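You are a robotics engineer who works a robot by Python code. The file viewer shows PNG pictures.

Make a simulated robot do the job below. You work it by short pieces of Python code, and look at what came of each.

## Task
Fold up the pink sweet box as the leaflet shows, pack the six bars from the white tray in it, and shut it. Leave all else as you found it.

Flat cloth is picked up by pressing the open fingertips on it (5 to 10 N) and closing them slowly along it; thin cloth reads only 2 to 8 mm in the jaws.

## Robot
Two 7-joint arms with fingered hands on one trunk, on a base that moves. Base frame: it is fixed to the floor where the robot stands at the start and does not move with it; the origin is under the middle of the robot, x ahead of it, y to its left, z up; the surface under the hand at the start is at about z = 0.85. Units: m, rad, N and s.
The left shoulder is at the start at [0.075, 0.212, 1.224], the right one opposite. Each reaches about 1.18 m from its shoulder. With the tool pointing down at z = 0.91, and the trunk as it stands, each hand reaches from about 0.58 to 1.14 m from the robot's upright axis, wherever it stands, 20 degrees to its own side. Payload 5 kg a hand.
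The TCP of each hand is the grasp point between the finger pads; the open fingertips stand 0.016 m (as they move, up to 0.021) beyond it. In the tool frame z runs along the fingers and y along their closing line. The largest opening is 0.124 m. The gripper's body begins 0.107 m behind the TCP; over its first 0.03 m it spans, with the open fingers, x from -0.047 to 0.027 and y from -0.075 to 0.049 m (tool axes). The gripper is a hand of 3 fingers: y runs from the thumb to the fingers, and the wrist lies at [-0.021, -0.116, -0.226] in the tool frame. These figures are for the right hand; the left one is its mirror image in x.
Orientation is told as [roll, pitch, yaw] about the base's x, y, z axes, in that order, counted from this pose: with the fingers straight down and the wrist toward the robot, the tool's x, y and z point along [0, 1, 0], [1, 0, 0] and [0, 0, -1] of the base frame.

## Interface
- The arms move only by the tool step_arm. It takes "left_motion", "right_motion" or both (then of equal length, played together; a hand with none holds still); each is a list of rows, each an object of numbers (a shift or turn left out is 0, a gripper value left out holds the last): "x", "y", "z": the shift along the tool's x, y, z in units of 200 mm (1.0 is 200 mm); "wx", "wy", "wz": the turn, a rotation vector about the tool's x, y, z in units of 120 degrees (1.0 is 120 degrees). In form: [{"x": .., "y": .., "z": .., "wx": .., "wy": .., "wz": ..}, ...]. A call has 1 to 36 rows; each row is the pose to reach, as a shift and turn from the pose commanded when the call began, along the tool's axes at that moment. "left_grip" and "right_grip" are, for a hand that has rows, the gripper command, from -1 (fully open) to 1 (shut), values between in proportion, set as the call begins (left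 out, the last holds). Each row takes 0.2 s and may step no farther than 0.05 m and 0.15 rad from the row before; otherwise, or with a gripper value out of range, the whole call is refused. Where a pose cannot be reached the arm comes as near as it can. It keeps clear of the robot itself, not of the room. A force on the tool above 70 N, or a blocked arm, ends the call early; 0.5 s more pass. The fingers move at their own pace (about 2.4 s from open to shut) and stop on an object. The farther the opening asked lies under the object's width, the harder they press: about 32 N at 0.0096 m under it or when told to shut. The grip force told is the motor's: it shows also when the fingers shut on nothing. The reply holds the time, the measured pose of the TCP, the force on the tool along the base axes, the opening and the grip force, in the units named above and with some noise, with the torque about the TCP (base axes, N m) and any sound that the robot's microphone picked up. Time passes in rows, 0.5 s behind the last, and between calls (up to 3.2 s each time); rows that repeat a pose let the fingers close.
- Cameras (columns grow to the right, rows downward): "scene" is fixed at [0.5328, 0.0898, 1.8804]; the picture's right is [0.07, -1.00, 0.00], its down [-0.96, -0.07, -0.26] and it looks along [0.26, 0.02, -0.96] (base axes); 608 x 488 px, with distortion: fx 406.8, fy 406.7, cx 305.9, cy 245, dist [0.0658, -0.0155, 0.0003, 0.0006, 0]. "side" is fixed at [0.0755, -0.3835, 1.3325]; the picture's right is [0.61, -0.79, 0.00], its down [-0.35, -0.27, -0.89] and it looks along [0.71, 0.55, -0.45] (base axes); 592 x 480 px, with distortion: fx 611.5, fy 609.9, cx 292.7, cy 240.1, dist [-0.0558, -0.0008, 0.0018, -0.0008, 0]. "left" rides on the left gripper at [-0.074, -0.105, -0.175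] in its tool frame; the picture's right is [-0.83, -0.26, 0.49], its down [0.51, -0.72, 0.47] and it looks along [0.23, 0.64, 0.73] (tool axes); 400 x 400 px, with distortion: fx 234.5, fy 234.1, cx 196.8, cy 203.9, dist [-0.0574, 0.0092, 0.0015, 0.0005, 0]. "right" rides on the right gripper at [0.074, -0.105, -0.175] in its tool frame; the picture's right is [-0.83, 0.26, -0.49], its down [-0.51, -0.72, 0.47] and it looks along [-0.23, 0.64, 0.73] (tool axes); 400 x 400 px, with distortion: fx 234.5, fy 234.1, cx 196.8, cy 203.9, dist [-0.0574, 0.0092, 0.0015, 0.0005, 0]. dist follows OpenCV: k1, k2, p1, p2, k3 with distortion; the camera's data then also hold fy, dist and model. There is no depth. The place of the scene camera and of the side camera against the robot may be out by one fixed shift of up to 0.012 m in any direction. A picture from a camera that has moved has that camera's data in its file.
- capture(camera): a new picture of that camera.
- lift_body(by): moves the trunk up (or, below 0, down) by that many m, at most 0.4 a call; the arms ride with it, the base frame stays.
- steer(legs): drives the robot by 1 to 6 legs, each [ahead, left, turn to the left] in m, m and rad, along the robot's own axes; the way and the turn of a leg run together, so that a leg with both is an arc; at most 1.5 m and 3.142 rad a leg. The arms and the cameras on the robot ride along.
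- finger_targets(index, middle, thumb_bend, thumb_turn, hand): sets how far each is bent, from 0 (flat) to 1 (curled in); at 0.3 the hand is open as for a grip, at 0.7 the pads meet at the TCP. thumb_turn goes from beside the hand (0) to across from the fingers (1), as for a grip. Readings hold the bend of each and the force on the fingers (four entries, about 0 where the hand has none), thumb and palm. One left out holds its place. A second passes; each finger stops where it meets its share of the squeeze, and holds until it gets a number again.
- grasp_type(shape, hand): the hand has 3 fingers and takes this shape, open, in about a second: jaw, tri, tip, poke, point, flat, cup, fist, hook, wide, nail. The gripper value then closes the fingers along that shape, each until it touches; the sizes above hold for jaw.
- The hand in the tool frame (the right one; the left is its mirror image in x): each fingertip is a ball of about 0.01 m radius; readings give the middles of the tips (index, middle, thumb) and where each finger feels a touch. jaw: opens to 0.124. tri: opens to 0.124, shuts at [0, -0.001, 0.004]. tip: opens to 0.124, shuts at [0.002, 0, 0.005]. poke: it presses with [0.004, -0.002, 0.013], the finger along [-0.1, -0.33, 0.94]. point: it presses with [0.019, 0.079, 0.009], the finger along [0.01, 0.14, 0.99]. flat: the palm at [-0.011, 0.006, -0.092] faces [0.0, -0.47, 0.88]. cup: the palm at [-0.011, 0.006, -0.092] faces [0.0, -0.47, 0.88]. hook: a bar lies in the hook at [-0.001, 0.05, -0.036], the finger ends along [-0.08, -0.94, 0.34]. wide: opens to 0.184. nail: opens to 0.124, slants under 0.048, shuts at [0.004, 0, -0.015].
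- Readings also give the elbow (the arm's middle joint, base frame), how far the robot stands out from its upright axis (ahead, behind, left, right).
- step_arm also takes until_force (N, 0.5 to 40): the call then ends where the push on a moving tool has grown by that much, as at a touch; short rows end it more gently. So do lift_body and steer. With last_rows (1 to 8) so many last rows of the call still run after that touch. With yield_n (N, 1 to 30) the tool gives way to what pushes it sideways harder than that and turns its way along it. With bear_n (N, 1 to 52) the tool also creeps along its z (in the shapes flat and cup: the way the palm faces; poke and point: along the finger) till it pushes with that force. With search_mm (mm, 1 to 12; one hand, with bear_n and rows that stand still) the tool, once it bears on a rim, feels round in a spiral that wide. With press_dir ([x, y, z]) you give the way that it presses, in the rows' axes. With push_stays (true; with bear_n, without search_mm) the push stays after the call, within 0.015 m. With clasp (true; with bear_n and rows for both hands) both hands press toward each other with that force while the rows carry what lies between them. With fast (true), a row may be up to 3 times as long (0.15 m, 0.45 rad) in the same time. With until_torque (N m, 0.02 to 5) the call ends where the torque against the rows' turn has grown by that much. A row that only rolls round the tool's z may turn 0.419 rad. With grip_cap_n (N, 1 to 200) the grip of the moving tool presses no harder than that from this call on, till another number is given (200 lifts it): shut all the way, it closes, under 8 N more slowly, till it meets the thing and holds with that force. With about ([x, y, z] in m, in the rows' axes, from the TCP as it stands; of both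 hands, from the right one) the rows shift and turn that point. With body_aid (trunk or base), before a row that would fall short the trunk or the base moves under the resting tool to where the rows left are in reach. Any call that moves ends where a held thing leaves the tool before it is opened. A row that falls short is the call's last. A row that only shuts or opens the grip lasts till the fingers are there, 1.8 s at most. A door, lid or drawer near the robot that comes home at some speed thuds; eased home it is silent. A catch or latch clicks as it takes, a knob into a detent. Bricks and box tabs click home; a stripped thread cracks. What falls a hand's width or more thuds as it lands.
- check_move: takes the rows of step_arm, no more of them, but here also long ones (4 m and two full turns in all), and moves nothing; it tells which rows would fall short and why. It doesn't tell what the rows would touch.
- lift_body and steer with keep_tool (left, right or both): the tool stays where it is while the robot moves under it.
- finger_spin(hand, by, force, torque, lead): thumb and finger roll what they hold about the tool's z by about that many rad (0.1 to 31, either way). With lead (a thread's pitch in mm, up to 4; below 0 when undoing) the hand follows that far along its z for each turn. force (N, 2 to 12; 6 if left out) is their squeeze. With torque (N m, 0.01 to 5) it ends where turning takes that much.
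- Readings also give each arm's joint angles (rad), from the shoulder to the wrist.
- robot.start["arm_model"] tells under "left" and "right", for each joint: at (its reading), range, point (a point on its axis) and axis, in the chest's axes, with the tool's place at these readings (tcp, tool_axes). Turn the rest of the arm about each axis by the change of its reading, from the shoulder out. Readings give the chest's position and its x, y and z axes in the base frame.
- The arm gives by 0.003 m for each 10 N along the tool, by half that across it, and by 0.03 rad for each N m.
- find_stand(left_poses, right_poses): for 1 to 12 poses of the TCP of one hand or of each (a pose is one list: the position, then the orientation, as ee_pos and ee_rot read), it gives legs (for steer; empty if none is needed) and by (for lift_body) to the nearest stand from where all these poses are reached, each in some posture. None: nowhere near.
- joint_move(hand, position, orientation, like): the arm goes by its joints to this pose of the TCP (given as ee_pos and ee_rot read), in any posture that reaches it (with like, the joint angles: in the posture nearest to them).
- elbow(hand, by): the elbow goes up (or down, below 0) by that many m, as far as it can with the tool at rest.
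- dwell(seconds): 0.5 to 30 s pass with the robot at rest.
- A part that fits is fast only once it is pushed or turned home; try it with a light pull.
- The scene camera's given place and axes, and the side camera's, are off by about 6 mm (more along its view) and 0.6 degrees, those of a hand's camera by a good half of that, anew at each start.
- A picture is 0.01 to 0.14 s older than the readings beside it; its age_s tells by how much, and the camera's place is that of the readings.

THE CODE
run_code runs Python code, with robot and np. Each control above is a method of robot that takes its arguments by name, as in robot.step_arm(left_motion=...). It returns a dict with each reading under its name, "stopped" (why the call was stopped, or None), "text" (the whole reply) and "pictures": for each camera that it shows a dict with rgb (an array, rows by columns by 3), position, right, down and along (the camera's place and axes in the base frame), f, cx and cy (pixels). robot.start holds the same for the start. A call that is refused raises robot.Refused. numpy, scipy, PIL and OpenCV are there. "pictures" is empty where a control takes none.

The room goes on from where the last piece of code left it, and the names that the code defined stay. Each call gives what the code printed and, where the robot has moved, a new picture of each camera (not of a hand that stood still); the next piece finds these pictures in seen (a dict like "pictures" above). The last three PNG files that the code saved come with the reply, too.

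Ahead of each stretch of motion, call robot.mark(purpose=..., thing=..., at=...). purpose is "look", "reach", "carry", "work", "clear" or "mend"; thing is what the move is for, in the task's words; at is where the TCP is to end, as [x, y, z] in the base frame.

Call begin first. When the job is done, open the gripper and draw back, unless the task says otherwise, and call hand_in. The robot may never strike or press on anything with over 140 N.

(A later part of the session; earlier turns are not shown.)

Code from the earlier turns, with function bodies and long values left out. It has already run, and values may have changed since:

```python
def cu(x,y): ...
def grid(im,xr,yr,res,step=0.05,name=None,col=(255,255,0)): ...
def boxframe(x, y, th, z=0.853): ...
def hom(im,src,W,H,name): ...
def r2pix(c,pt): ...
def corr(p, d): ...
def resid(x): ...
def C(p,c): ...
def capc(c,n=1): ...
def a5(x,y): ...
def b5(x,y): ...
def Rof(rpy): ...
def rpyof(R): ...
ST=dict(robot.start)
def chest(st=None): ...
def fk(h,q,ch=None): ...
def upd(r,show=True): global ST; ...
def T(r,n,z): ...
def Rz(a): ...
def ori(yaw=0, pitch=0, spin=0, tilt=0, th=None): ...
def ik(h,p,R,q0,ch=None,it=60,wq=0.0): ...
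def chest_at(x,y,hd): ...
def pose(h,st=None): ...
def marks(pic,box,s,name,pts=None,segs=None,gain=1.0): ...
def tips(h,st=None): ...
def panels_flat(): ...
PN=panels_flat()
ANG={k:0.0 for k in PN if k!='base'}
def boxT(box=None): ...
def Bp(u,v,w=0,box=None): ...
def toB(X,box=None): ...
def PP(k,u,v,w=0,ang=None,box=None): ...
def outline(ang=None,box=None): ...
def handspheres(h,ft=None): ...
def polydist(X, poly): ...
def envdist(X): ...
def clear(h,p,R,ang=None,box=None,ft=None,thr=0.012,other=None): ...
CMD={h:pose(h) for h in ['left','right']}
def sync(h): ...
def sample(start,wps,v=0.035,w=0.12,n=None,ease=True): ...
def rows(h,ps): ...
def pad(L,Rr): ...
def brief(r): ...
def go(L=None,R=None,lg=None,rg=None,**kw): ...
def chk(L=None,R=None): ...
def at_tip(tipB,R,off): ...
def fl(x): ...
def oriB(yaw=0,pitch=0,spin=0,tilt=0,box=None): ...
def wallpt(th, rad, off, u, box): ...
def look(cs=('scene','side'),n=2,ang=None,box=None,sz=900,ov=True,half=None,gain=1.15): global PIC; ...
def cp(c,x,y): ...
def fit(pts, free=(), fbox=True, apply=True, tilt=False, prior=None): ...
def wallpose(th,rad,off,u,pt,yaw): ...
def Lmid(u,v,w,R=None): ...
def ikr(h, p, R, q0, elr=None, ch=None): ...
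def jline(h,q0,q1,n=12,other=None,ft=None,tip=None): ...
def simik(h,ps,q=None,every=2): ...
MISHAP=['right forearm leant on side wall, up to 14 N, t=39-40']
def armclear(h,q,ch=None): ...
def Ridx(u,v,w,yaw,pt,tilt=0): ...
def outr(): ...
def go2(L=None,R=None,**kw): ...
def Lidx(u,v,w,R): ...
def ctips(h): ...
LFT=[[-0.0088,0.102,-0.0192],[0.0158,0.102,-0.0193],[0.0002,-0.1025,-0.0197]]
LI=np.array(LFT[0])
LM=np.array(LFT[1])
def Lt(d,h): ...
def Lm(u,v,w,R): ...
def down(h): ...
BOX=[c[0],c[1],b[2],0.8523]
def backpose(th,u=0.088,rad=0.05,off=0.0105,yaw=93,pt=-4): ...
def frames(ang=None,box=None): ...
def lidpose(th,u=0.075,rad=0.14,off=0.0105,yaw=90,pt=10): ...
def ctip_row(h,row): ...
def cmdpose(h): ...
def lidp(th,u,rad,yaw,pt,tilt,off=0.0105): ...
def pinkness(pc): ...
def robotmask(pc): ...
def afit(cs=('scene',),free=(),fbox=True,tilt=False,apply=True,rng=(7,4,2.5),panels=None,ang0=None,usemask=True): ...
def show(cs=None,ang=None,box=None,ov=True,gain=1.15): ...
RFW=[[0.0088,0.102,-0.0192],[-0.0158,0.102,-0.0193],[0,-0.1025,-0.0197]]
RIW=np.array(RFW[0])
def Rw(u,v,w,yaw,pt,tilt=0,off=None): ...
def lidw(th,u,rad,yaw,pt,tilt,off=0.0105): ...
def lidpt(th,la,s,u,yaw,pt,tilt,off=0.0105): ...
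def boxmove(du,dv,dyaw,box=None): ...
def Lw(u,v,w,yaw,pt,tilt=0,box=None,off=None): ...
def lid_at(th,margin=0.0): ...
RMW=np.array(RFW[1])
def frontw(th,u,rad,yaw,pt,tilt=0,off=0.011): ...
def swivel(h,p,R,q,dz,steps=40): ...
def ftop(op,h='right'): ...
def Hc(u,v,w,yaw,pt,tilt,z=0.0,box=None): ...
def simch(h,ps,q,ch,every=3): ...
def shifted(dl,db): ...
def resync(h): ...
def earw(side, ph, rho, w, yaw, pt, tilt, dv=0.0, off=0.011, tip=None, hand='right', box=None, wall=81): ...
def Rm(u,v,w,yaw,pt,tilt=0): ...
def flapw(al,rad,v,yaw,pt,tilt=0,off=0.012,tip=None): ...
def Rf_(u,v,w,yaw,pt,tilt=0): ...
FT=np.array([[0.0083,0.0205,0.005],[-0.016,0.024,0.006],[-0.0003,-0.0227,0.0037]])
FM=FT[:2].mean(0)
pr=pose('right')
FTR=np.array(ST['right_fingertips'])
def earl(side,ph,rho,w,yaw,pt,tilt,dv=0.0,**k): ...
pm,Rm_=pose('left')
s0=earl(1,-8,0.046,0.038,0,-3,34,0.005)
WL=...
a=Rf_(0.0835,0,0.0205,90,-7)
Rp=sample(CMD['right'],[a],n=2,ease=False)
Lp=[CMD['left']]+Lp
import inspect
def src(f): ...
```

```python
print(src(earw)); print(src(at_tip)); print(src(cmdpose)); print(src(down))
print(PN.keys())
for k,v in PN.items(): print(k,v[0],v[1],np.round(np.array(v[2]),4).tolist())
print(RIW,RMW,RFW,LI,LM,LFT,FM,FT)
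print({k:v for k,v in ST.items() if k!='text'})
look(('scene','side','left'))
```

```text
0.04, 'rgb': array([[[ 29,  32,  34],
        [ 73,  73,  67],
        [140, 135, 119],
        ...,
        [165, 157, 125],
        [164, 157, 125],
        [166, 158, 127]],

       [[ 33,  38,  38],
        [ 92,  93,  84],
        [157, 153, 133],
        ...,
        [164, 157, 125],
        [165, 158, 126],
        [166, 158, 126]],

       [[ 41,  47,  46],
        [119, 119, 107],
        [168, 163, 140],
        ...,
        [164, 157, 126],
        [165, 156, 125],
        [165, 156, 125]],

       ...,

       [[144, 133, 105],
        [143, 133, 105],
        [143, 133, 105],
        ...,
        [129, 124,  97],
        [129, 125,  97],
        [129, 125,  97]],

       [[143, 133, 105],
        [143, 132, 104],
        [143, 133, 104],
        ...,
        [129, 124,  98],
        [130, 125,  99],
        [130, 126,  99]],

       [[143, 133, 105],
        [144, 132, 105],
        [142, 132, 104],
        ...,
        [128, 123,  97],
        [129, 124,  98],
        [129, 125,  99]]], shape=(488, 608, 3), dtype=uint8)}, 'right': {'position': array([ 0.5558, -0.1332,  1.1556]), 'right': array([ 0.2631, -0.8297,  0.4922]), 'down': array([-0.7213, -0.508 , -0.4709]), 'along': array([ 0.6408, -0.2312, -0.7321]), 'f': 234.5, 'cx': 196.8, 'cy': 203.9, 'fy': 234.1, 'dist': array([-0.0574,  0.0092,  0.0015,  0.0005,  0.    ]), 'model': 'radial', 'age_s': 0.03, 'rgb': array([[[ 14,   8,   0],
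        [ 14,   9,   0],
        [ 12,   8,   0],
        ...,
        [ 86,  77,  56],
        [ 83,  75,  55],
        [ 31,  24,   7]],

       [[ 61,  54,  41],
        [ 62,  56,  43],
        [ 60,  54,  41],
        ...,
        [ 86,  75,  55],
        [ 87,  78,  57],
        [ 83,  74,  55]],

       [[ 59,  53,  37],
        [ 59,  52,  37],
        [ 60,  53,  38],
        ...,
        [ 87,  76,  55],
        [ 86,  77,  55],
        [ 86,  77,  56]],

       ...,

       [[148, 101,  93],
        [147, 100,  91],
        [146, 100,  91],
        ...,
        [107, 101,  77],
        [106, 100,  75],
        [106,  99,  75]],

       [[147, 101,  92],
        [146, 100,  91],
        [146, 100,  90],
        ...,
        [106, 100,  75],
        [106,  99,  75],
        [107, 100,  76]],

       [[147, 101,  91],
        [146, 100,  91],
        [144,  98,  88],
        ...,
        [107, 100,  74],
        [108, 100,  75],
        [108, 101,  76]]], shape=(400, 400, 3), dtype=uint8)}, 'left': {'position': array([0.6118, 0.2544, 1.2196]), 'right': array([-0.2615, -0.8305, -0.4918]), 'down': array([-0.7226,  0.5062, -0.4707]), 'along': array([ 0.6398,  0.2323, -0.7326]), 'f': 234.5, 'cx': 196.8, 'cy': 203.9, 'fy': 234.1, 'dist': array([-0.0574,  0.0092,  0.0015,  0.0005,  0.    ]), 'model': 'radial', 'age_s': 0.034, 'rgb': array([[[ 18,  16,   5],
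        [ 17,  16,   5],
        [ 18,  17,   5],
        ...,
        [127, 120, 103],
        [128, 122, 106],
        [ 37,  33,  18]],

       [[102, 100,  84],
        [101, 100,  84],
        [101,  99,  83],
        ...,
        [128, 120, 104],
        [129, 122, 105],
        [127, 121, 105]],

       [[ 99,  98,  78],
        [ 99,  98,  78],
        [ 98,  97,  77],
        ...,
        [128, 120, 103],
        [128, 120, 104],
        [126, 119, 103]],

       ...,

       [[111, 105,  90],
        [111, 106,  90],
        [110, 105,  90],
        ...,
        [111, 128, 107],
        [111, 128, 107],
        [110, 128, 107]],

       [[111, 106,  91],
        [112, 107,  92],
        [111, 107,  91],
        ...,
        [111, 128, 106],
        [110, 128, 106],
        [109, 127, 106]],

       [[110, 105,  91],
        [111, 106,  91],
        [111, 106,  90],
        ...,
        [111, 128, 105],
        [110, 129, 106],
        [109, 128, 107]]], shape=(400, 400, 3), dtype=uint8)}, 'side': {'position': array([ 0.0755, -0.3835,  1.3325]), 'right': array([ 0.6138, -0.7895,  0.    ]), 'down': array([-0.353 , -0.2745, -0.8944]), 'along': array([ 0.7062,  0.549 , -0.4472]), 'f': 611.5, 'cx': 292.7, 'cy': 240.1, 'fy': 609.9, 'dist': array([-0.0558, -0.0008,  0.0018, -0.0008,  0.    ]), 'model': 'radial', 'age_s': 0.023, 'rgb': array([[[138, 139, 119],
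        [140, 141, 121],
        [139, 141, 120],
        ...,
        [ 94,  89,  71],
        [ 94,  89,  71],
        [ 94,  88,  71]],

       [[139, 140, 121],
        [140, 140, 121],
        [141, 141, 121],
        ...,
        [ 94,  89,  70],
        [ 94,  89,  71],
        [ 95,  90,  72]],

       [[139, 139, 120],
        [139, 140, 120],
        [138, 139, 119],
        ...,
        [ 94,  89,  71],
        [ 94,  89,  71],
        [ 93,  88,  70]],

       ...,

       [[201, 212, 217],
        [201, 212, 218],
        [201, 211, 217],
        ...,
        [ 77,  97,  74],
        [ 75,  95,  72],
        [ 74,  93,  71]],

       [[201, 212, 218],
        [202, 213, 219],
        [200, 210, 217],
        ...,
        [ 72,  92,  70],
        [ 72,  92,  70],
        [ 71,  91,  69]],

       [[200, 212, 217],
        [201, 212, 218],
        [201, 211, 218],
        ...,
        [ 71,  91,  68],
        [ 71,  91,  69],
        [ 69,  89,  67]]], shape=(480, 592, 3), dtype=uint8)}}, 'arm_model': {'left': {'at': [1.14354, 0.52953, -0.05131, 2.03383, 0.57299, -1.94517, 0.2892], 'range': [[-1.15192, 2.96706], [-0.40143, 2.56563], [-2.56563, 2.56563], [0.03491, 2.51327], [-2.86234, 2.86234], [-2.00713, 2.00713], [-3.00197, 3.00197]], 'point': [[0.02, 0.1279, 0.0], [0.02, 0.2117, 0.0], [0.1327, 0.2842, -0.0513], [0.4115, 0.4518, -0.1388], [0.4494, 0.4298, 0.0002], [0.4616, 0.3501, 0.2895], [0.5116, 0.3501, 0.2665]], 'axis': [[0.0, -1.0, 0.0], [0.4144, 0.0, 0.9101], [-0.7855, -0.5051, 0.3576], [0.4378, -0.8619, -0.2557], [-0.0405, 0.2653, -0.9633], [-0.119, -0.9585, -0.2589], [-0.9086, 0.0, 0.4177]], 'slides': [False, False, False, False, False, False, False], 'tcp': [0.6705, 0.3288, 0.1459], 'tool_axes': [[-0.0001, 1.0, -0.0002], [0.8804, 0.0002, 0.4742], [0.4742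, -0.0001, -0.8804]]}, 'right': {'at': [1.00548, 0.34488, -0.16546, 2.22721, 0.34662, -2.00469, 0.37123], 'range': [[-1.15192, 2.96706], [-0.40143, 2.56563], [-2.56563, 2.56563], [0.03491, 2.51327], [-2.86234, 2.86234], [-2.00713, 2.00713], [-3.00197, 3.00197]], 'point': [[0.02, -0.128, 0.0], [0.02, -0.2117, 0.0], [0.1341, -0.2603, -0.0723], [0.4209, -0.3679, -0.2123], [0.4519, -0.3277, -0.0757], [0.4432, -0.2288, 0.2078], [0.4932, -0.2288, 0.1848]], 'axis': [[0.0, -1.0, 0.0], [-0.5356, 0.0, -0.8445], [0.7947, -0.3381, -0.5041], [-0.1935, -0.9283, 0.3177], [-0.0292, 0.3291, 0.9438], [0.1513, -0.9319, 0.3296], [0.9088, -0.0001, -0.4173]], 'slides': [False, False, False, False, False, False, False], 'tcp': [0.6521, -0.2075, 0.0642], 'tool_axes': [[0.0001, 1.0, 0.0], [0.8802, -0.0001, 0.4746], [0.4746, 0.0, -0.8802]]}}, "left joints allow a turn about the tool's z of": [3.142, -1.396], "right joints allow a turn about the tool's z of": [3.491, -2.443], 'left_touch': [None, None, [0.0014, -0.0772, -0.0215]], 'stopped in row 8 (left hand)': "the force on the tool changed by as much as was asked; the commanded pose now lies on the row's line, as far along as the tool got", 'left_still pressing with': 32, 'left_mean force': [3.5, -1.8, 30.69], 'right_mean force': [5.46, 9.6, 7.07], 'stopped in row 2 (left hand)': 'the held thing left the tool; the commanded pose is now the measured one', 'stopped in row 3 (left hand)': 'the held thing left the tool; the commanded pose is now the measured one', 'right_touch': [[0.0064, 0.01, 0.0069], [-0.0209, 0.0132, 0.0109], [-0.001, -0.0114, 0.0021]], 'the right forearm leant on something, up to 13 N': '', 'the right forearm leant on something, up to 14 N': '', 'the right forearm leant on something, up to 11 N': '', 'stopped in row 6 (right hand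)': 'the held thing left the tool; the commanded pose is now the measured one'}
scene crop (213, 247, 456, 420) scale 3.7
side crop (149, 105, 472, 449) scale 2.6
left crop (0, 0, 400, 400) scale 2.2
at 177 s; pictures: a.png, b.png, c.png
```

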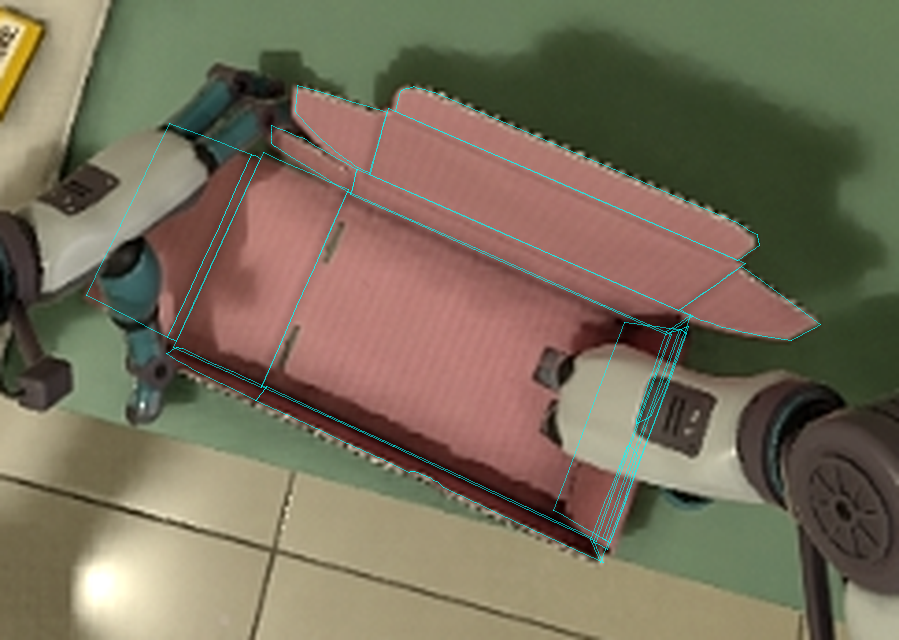

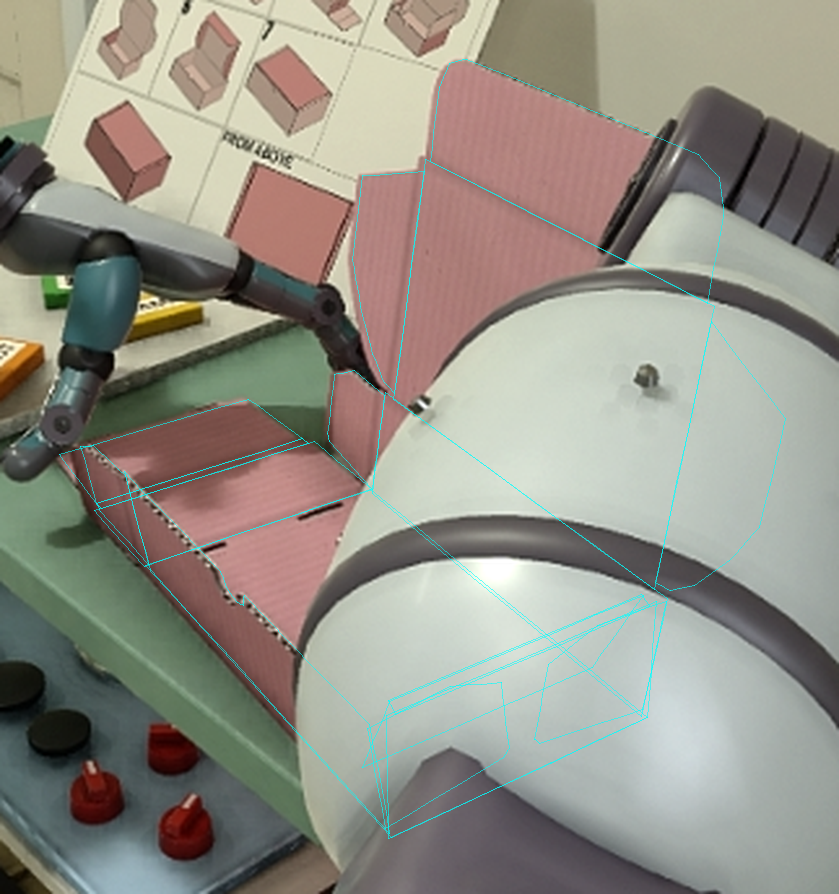

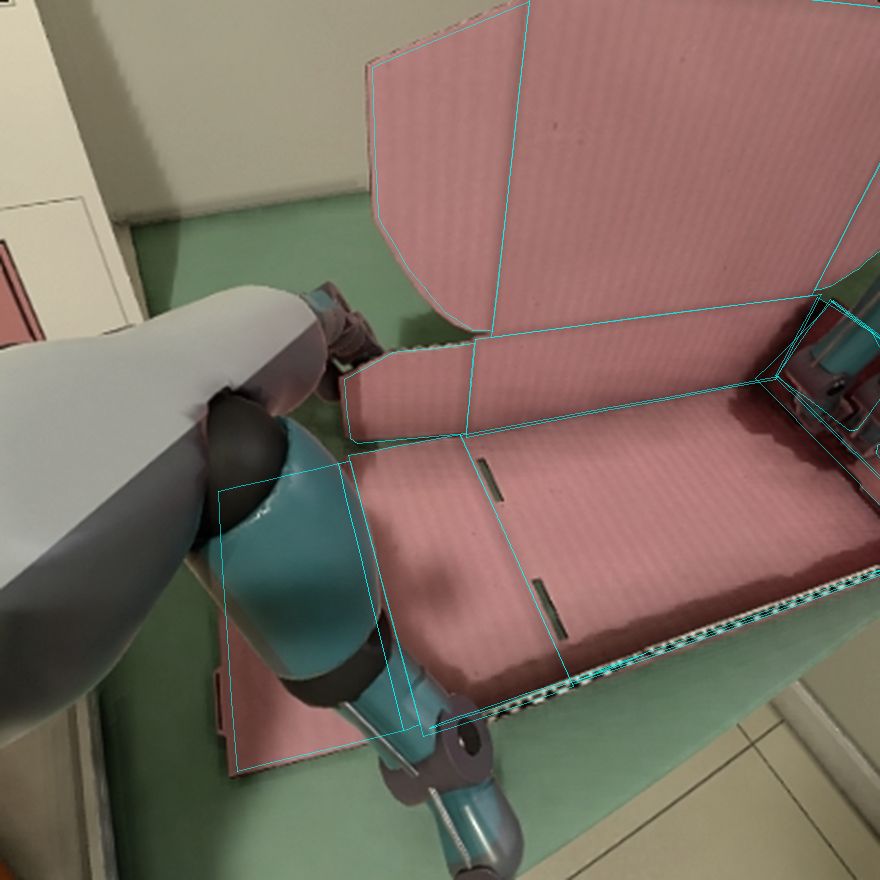

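```python
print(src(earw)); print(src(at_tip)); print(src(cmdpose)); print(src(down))
for k,v in PN.items(): print(k,v[0],v[1],np.round(np.array(v[2]),4).tolist())
print(RIW,RMW,RFW,LI,LM,LFT,FM,FT)
for h in('left','right'):
    print(h,np.round(toB(tips(h))*1000).tolist(),ST[h+'_joint angles'],ST[h+'_fingertips'])
print(MISHAP)
```

```text
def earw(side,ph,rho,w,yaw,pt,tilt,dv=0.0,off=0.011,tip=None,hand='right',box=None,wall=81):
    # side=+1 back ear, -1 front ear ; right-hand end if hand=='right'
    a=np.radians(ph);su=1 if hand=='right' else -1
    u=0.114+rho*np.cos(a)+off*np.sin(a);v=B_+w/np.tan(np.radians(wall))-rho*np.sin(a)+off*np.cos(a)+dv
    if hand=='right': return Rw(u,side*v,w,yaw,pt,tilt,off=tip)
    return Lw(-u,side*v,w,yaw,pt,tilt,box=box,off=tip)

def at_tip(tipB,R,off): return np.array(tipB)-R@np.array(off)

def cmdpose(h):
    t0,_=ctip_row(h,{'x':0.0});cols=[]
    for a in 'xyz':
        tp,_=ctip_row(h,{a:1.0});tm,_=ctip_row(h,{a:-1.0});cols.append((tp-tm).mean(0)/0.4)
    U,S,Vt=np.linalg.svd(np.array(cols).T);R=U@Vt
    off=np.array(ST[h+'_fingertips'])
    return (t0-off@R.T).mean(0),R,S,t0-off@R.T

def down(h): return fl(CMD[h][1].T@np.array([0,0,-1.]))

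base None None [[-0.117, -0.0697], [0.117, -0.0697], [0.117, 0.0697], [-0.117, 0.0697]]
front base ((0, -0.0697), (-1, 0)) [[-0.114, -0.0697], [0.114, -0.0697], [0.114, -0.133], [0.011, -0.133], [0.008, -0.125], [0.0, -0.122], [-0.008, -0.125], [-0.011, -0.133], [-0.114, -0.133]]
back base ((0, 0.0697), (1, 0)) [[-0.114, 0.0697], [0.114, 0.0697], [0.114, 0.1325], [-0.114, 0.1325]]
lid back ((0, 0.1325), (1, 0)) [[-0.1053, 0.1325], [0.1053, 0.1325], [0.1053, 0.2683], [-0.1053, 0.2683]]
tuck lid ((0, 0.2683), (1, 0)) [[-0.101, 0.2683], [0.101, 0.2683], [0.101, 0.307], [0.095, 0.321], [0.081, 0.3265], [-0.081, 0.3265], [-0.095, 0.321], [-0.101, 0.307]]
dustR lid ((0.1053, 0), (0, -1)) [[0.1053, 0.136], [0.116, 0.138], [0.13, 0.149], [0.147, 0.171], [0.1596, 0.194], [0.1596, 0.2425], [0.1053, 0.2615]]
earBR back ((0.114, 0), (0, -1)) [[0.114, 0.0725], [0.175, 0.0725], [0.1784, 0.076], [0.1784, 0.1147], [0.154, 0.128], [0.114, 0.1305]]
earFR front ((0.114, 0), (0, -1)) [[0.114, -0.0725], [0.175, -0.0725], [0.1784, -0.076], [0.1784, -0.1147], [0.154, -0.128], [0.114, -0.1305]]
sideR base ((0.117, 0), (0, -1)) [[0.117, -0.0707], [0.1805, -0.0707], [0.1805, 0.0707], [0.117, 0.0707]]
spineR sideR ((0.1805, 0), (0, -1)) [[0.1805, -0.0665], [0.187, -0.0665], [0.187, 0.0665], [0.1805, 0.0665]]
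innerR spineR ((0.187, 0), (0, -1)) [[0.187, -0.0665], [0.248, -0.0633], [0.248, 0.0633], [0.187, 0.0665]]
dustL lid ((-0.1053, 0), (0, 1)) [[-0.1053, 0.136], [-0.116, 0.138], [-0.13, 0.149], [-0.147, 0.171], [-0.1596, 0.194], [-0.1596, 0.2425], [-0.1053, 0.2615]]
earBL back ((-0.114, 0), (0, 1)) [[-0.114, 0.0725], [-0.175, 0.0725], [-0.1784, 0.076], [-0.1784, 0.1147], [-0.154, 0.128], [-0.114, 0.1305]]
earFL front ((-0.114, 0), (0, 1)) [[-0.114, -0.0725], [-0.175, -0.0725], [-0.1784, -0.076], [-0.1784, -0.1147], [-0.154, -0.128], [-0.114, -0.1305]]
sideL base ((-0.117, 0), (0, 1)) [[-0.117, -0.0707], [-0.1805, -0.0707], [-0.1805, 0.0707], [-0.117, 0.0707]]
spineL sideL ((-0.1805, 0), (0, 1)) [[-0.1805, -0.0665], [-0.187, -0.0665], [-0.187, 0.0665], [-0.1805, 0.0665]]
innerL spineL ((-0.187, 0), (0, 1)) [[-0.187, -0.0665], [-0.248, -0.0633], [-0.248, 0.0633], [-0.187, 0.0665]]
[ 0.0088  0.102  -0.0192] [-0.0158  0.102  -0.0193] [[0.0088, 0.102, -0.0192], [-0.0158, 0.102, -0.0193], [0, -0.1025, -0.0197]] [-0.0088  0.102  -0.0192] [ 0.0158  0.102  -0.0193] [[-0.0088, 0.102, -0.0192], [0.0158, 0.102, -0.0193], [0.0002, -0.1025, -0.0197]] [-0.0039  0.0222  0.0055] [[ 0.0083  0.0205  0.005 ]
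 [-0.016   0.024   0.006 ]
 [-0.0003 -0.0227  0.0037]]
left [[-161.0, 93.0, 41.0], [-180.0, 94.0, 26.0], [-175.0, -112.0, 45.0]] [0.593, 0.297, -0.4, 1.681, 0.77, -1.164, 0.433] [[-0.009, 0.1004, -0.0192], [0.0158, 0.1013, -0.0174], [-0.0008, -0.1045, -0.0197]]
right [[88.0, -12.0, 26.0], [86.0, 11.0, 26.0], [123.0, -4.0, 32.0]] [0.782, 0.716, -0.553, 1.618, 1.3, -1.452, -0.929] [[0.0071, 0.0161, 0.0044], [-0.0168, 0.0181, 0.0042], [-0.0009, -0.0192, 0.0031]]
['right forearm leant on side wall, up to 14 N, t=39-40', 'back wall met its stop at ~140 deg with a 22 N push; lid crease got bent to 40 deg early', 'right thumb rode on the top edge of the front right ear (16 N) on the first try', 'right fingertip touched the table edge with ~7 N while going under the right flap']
at 177 s; pictures: none, as the robot has not moved
```

```python
spec=[(8,.046,.04,0,-3,34,-.002),(30,.046,.035,0,-5,32,-.005),(60,.046,.031,2,-7,28,-.004),(90,.046,.029,4,-8,22,0),(120,.046,.027,0,-8,15,.002),(145,.047,.026,-6,-7,9,.004),(164,.048,.026,-10,-6,5,.005)]
wpsB=[earl(1,*s) for s in spec]
oth=(pose('right')[0],pose('right')[1],ST['right_fingertips'])
for s,(p,R) in zip(spec,wpsB):
    print(s[0],np.round(toB(p+np.array(LFT)@R.T)*1000).astype(int).tolist(),clear('left',p,R,ang={'earBL':s[0]},ft=LFT,other=oth))
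psB=sample(CMD['left'],wpsB,v=0.014)
print(len(psB)); simik('left',psB,every=3); chk(L=psB)
```

```text
8 [[-161, 79, 40], [-182, 79, 26], [-175, -126, 44]] {'index-earBL': -3.4, 'middle-earBL': 3.5}
30 [[-159, 57, 35], [-180, 57, 22], [-177, -147, 46]] {'index-earBL': -3.7, 'middle-earBL': 8.4}
60 [[-147, 36, 31], [-168, 37, 20], [-173, -166, 49]] {'middle-table': 11.8, 'index-earBL': -1.6, 'middle-sideL': 9.5}
90 [[-125, 28, 29], [-148, 30, 20], [-158, -172, 52]] {'index-earBL': 0.0, 'middle-sideL': 9.9}
120 [[-101, 31, 27], [-124, 31, 21], [-117, -172, 53]] {'middle-base': 11.9, 'index-earBL': -1.4, 'middle-sideL': 10.7}
145 [[-82, 42, 26], [-106, 39, 22], [-73, -161, 50]] {'index-earBL': -3.9, 'middle-earBL': 11.6}
164 [[-71, 55, 26], [-95, 51, 24], [-46, -147, 47]] {'index-back': 7.2, 'middle-back': 11.1, 'index-earBL': -5.4, 'middle-earBL': 5.1}
14
0 [ 0.58  0.3  -0.4   1.7   0.76 -1.17  0.45] 0.0001 el -0.59 0.11 0.94 {}
3 [ 0.55  0.34 -0.42  1.79  0.73 -1.24  0.48] 0.0 el -0.60 0.10 0.94 {}
6 [ 0.59  0.33 -0.53  1.85  0.6  -1.38  0.52] 0.0 el -0.59 0.12 0.94 {}
9 [ 0.63  0.25 -0.64  1.86  0.34 -1.48  0.67] 0.0 el -0.55 0.13 0.94 {}
12 [ 0.67  0.16 -0.73  1.8   0.13 -1.57  0.79] 0.0 el -0.51 0.15 0.94 {}
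13 [ 0.68  0.15 -0.74  1.79  0.11 -1.58  0.8 ] 0.0001 el -0.50 0.16 0.94 {}
every row is in reach
left fingertips at the last pose, as now bent (base frame): [[0.648, 0.048, 0.879], [0.653, 0.073, 0.875], [0.449, 0.092, 0.9]]
at 177 s; pictures: scene, side
```

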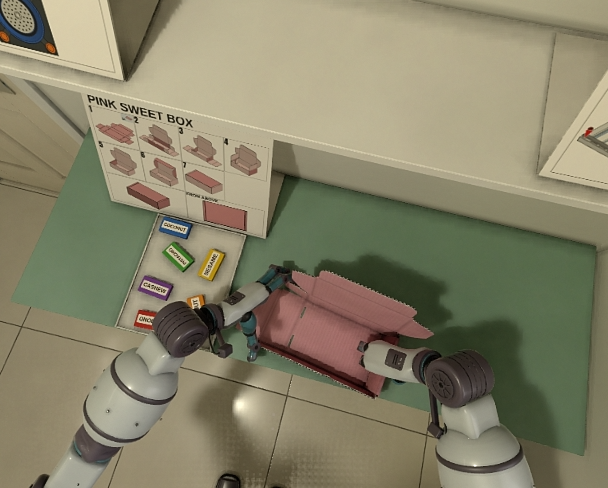

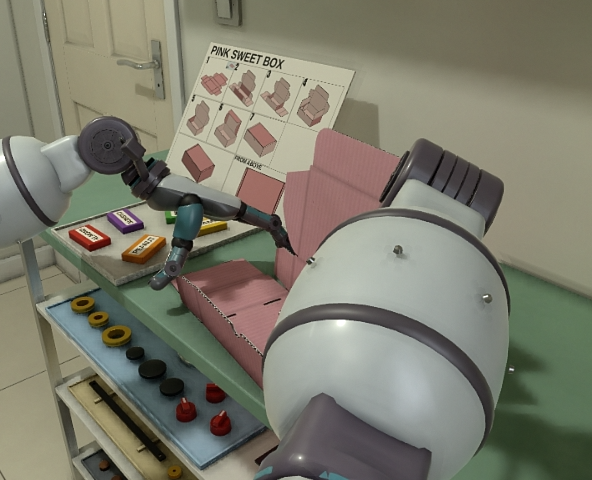

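```python
robot.mark(purpose="work",thing="back left ear of the pink sweet box",at=fl(psB[-1][0]))
r=go2(L=psB)
look(('scene','left'),ang={'earBL':164})
```

```text
t 181.2 stopped: None
  * left_touch: [[-0.0138, 0.1095, -0.0204], -, -]
  * right_touch: [[0.0073, 0.0111, 0.0056], [-0.0188, 0.0116, 0.0095], [-0.0008, -0.0106, 0.0011]]
  * left joints allow a turn about the tool's z of: [4.014, -1.222]
  left tipsB [[-71, 55, 27], [-95, 52, 23], [-46, -146, 46]] F [-1.9, 1.2, 1.6] ff [2.1, 0.0, 0.0, 0.0, 0.1, 0.0] op 0.1839 err [ 1.9 -0.5  0.6] elbow rnz -0.53 0.18 0.96
  right tipsB [[89, -13, 26], [87, 10, 27], [122, -6, 32]] F [-1.8, -0.5, 10.6] ff [19.6, 5.7, 0.1, 0.0, 27.4, 0.0] op 0.0194 err [ 1.1 -1.3  3.6] elbow rnz 0.27 0.15 1.06
scene crop (213, 247, 456, 420) scale 3.7
left crop (0, 0, 400, 400) scale 2.2
at 181 s; pictures: scene, left, side, a.png, b.png
```

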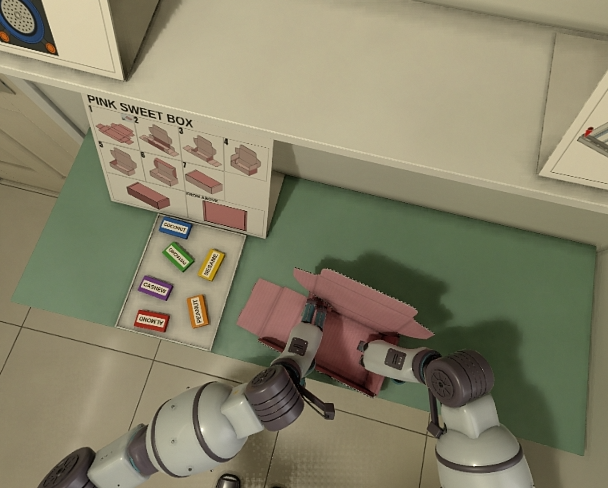

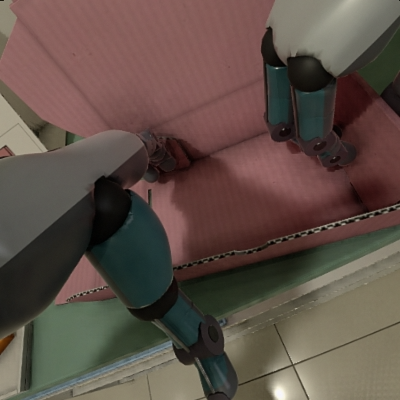

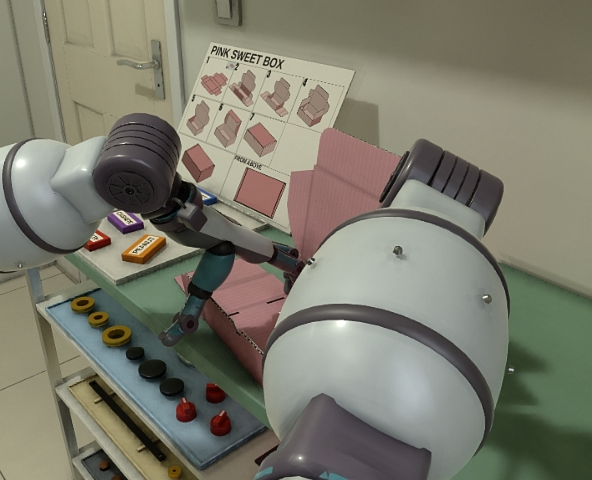

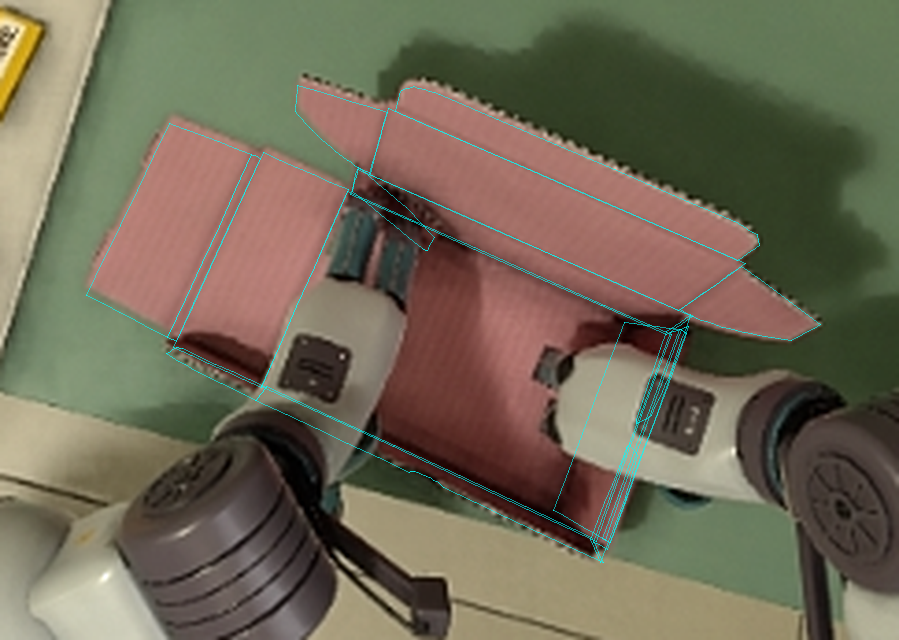

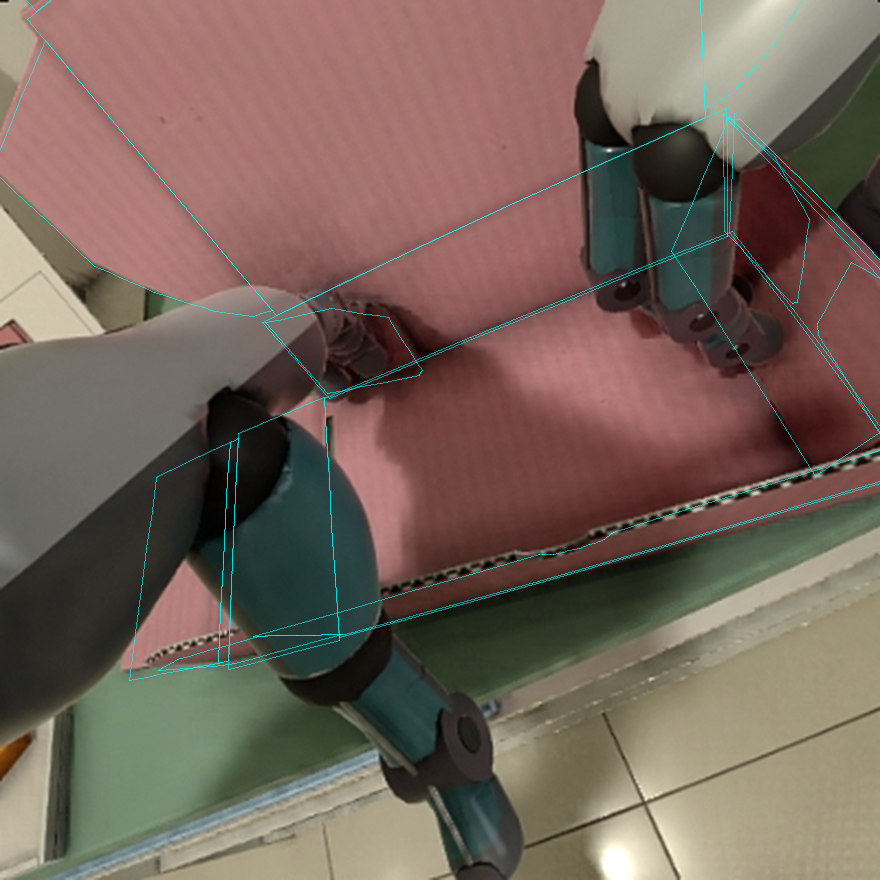

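```python
S3={'scene':capc('scene',4),'side':capc('side',4)}
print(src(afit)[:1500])
print(afit(('scene',),free=('back','front'),ang0={'earBL':164}))
print(BOX,ANG)
show(('scene',),ang={'earBL':164})
```

```text
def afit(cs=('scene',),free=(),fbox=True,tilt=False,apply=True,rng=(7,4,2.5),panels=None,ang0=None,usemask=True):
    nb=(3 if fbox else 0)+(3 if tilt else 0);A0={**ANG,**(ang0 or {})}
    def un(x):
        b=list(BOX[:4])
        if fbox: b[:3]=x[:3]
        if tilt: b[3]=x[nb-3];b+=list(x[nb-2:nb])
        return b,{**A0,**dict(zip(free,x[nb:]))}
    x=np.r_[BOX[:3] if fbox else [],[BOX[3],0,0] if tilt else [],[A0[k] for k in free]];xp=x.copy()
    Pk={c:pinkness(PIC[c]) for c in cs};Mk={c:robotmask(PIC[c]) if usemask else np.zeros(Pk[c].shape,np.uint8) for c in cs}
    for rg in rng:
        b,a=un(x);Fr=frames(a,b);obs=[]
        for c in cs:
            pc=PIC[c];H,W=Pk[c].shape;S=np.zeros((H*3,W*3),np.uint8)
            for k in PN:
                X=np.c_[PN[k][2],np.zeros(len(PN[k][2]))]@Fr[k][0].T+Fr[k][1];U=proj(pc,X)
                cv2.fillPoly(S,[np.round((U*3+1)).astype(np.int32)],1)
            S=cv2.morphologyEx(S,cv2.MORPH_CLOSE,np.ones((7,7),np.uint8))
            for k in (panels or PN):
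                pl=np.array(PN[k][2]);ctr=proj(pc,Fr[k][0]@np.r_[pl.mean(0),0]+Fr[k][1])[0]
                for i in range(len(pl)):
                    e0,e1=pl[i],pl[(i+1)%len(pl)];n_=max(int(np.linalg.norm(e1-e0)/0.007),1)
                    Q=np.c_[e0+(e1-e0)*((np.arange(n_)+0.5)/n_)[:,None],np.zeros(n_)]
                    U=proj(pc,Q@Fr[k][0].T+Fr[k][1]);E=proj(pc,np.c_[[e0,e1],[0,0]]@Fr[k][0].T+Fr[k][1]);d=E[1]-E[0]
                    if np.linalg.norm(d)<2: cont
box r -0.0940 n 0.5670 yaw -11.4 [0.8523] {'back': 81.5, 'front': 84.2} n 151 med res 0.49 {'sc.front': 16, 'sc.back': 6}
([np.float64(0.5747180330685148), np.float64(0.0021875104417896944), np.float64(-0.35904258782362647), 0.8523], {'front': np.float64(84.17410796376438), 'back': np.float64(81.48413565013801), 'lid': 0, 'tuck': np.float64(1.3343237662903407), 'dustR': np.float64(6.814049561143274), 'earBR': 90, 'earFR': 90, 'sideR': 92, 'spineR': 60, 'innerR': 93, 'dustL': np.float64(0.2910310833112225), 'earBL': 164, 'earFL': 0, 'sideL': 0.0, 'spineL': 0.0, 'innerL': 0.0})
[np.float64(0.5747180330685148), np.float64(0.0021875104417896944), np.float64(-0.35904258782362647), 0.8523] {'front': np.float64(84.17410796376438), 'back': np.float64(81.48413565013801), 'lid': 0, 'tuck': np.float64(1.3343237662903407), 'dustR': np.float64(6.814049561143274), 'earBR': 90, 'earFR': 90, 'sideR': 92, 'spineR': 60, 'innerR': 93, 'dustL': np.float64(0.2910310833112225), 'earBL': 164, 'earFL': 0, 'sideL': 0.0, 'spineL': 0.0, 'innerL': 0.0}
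at 181 s; pictures: a.png
```

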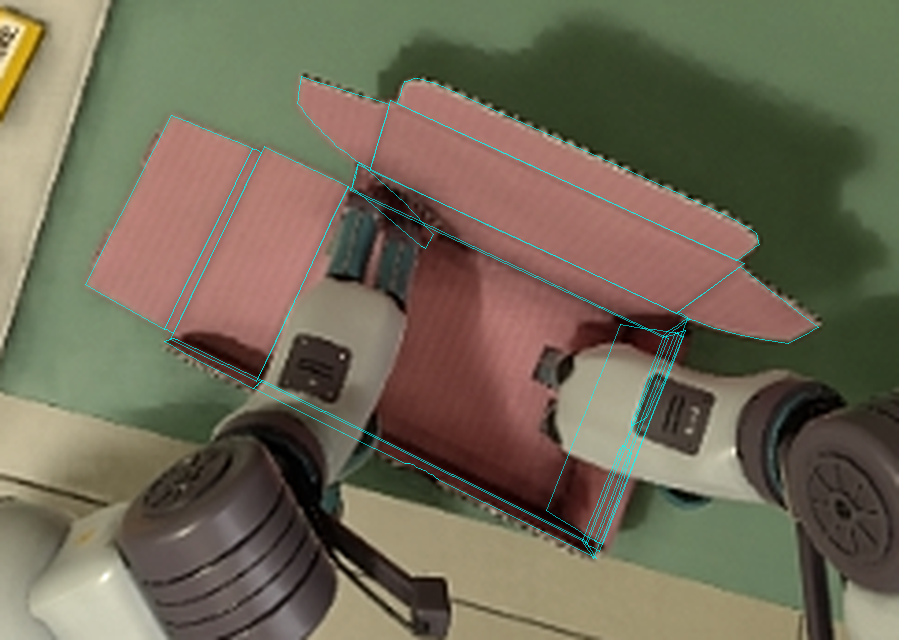

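```python
ANG['front']=83; ANG['earBL']=87
wps=[earl(1,135,.05,.028,-4,-7,10,.0),Lw(-0.125,0.012,0.042,0,-6,-10),Lw(-0.148,-0.035,0.076,-1,-4,-6),Lw(-0.158,-0.075,0.085,-2,-3,-3),Lw(-0.16,-0.101,0.066,-3,-4,-2),earl(-1,-6,.046,.034,3,-4,2,.004,wall=83)]
spec=[(25,.046,.027,3,-5,2,-.004),(55,.046,.025,3,-7,3,-.004),(90,.046,.024,3,-9,4,0),(120,.046,.023,5,-11,3,.001),(145,.047,.022,7,-13,1,.002),(165,.048,.022,9,-14,0,.004)]
psH=sample(CMD['left'],wps,v=0.028)
oth=(pose('right')[0],pose('right')[1],ST['right_fingertips'])
for p,R in psH:
    print(np.round(toB(p+np.array(LFT)@R.T)*1000).astype(int).tolist(),clear('left',p,R,ft=LFT,other=oth))
wpsF=[earl(-1,*s,wall=83) for s in spec]
for s,(p,R) in zip(spec,wpsF):
    print(s[0],np.round(toB(p+np.array(LFT)@R.T)*1000).astype(int).tolist(),clear('left',p,R,ang={'earFL':s[0]},ft=LFT,other=oth))
psF=sample(psH[-1],wpsF,v=0.014)
print(len(psH),len(psF)); simik('left',psH+psF,every=3)
```

```text
[[-75, 45, 26], [-99, 41, 23], [-55, -158, 48]] {'middle-earBL': 0.8}
[[-88, 30, 28], [-112, 29, 24], [-88, -173, 52]] {'middle-earBL': -11.0}
[[-109, 20, 35], [-134, 19, 31], [-116, -184, 56]] {'index-earBL': -6.2, 'middle-earBL': 5.8}
[[-128, 10, 44], [-152, 10, 40], [-141, -193, 63]] {'index-earBL': -0.3}
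[[-140, -8, 60], [-164, -8, 57], [-153, -212, 77]] {}
[[-147, -32, 75], [-172, -32, 72], [-161, -236, 89]] {}
[[-154, -57, 82], [-179, -57, 81], [-170, -261, 94]] {}
[[-159, -83, 83], [-184, -82, 82], [-177, -287, 94]] {}
[[-160, -101, 63], [-185, -100, 63], [-180, -304, 78]] {}
[[-159, -98, 45], [-184, -97, 44], [-180, -301, 59]] {'index-earFL': 11.8, 'middle-earFL': 11.5}
[[-159, -94, 34], [-183, -92, 33], [-179, -297, 48]] {'index-earFL': 8.5, 'middle-earFL': 7.0}
25 [[-160, -60, 27], [-185, -58, 26], [-181, -262, 45]] {'index-earFL': -4.1, 'middle-earFL': 5.3}
55 [[-149, -37, 25], [-174, -36, 24], [-170, -239, 50]] {'index-earFL': -3.0}
90 [[-125, -27, 24], [-150, -25, 22], [-147, -228, 56]] {'index-earFL': -0.0}
120 [[-101, -28, 23], [-125, -26, 22], [-129, -227, 62]] {'index-earFL': -0.6, 'middle-sideL': 11.8}
145 [[-82, -38, 22], [-106, -35, 22], [-116, -235, 68]] {'middle-base': 11.7, 'index-earFL': -1.7}
165 [[-70, -53, 22], [-95, -49, 22], [-110, -248, 72]] {'index-front': 8.0, 'middle-front': 11.9, 'index-earFL': -3.9, 'middle-earFL': 6.1}
11 12
0 [ 0.73  0.25 -0.81  1.82  0.24 -1.53  0.86] 0.0 el -0.55 0.17 0.96 {}
3 [ 0.68  0.42 -0.72  1.95  0.45 -1.44  0.7 ] 0.0 el -0.63 0.14 0.97 {}
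6 [ 0.63  0.53 -0.72  2.17  0.41 -1.55  0.72] 0.0 el -0.68 0.11 0.98 {}
9 [ 0.55  0.59 -0.75  2.22  0.35 -1.5   0.72] 0.0 el -0.70 0.08 0.98 {}
12 [ 0.57  0.57 -0.76  2.14  0.36 -1.47  0.69] 0.0 el -0.69 0.09 0.97 {}
15 [ 0.65  0.5  -0.76  2.04  0.41 -1.5   0.67] 0.0 el -0.66 0.12 0.97 {}
18 [ 0.7   0.42 -0.8   1.98  0.44 -1.56  0.66] 0.0 el -0.63 0.15 0.97 {}
21 [ 0.74  0.38 -0.86  1.99  0.44 -1.66  0.64] 0.0001 el -0.61 0.16 0.97 {}
22 [ 0.74  0.38 -0.86  2.    0.44 -1.67  0.63] 0.0 el -0.61 0.16 0.97 {}
at 181 s; pictures: none, as the robot has not moved
```

```python
robot.mark(purpose="reach",thing="front left ear of the pink sweet box",at=fl(psH[-1][0]))
r=go2(L=psH)
look(('scene','left'))
afit(('scene',),free=('back','front'));show()
```

```text
t 183.8 stopped: None
  * right_touch: [[0.0093, 0.0103, 0.0073], [-0.0177, 0.0107, 0.0087], [0.0004, -0.0115, 0.0017]]
  * left joints allow a turn about the tool's z of: [4.189, -1.571]
  left tipsB [[-160, -93, 33], [-184, -92, 30], [-180, -297, 46]] F [-0.5, -0.3, 0.3] ff [0.0, 0.0, 0.0, 0.0, 0.0, 0.1] op 0.1839 err [ 1.6  0.5 -1.1] elbow rnz -0.70 0.07 0.97
  right tipsB [[92, -12, 27], [90, 13, 27], [125, -1, 31]] F [-0.2, -1.9, 11.0] ff [20.8, 5.1, 0.0, 0.0, 27.6, 0.0] op 0.0177 err [ 1.9 -1.8  3.5] elbow rnz 0.27 0.15 1.06
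scene crop (213, 245, 455, 419) scale 3.7
left crop (0, 0, 400, 400) scale 2.2
box r -0.0936 n 0.5674 yaw -11.3 [0.8523] {'back': 81.6, 'front': 83.6} n 163 med res 0.46 {'sc.front': 28, 'sc.back': 8}
at 184 s; pictures: scene, left, side, a.png, b.png
```

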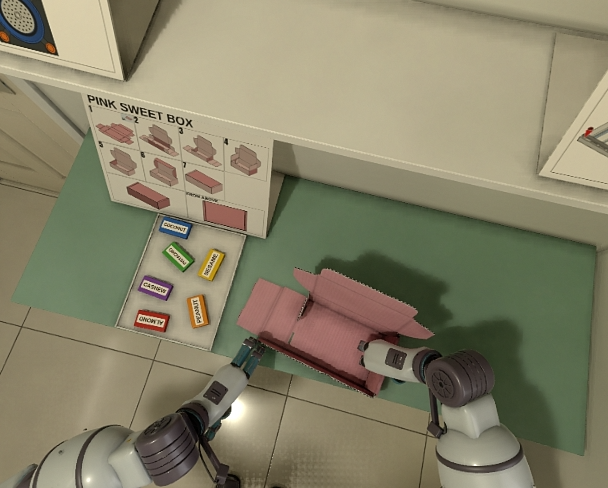

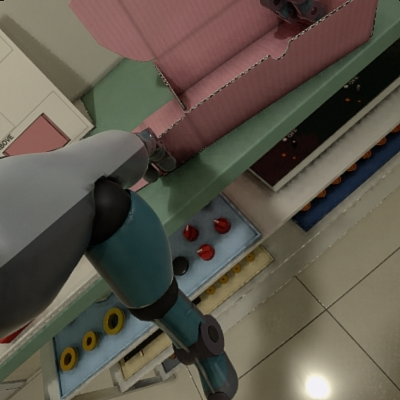

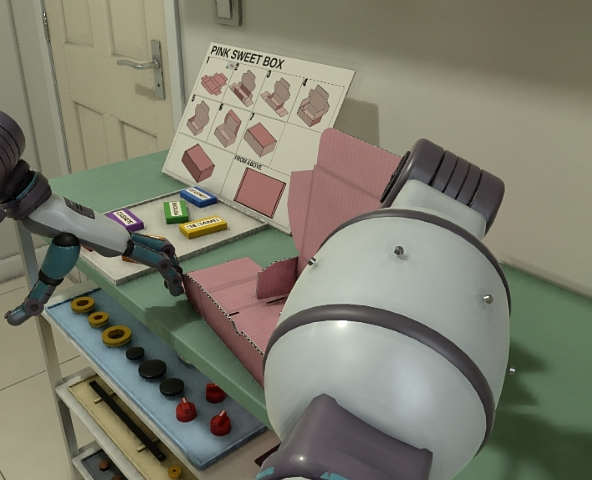

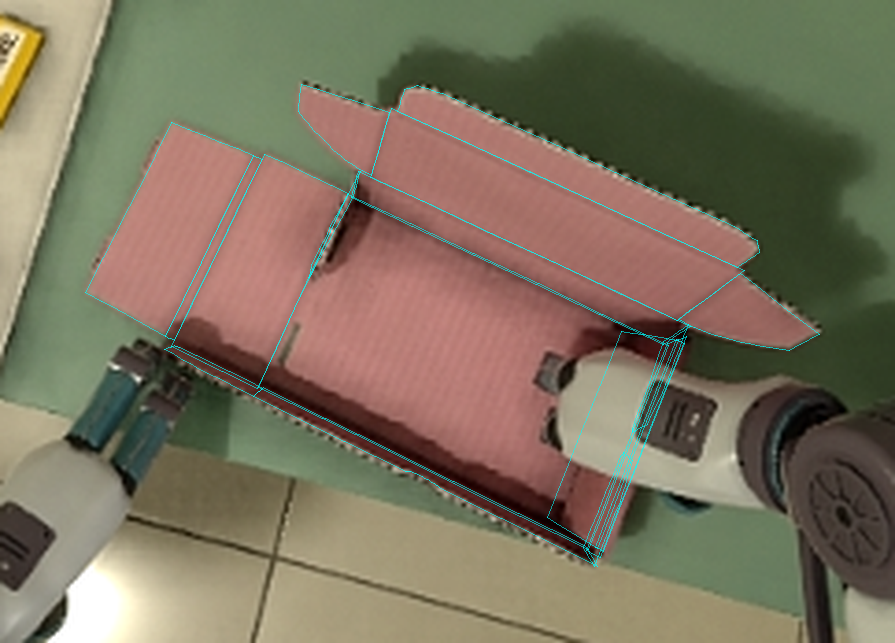

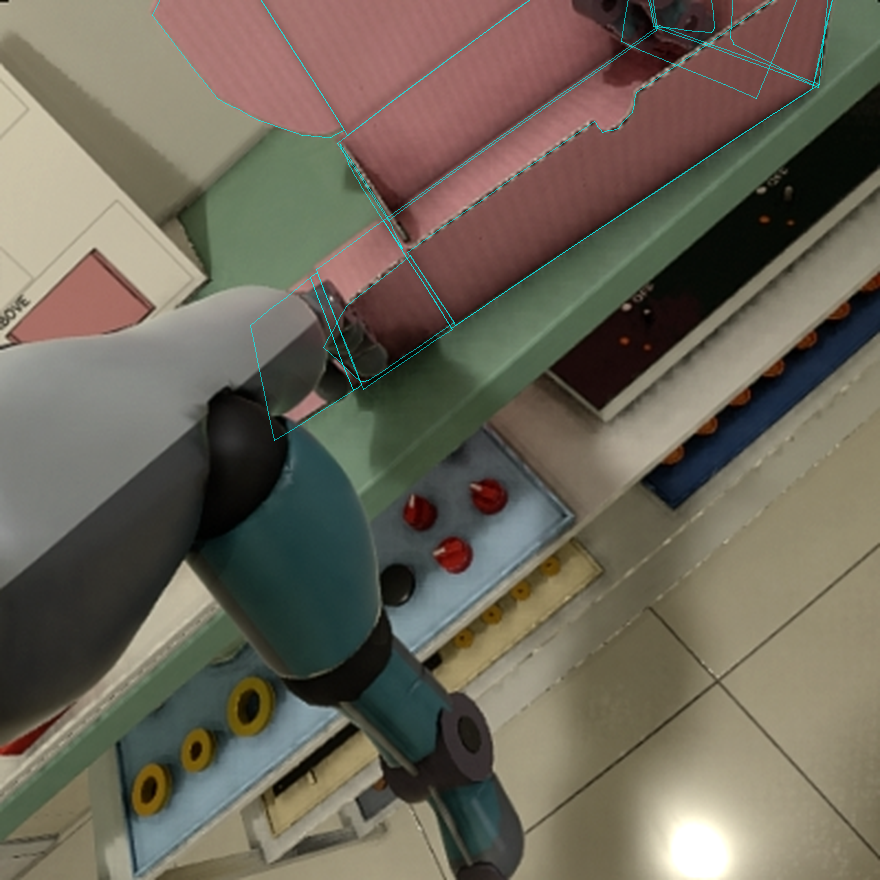

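```python
wpsF=[earl(-1,*s,wall=83.5) for s in spec]
psF=sample(CMD['left'],wpsF,v=0.014)
robot.mark(purpose="work",thing="front left ear of the pink sweet box",at=fl(psF[-1][0]))
r=go2(L=psF)
look(('scene','left'),ang={'earFL':164})
afit(('scene',),free=('back','front'),ang0={'earFL':164});show()
```

```text
t 186.5 stopped: None
  * left_touch: [[-0.0141, 0.0809, -0.0472], -, -]
  * right_touch: [[0.0089, 0.0096, 0.0074], [-0.0178, 0.0108, 0.0101], [-0.0003, -0.0105, 0.0018]]
  * left joints allow a turn about the tool's z of: [3.84, -0.698]
  left tipsB [[-70, -53, 22], [-95, -50, 21], [-110, -249, 70]] F [1.0, -0.2, -0.6] ff [0.6, 0.0, 0.0, 0.1, 0.1, 0.0] op 0.1837 err [-0.  -0.4 -0.4] elbow rnz -0.61 0.16 0.97
  right tipsB [[92, -12, 27], [89, 12, 27], [125, -2, 31]] F [-0.2, -1.9, 9.7] ff [20.3, 5.7, 0.0, 0.0, 27.3, 0.0] op 0.0176 err [ 1.8 -1.6  3.4] elbow rnz 0.27 0.15 1.06
scene crop (213, 245, 455, 419) scale 3.7
left crop (0, 0, 400, 400) scale 2.2
box r -0.0935 n 0.5666 yaw -11.0 [0.8523] {'back': 81.6, 'front': 84.0} n 148 med res 0.53 {'sc.front': 20, 'sc.back': 8}
at 187 s; pictures: scene, left, side, a.png, b.png
```

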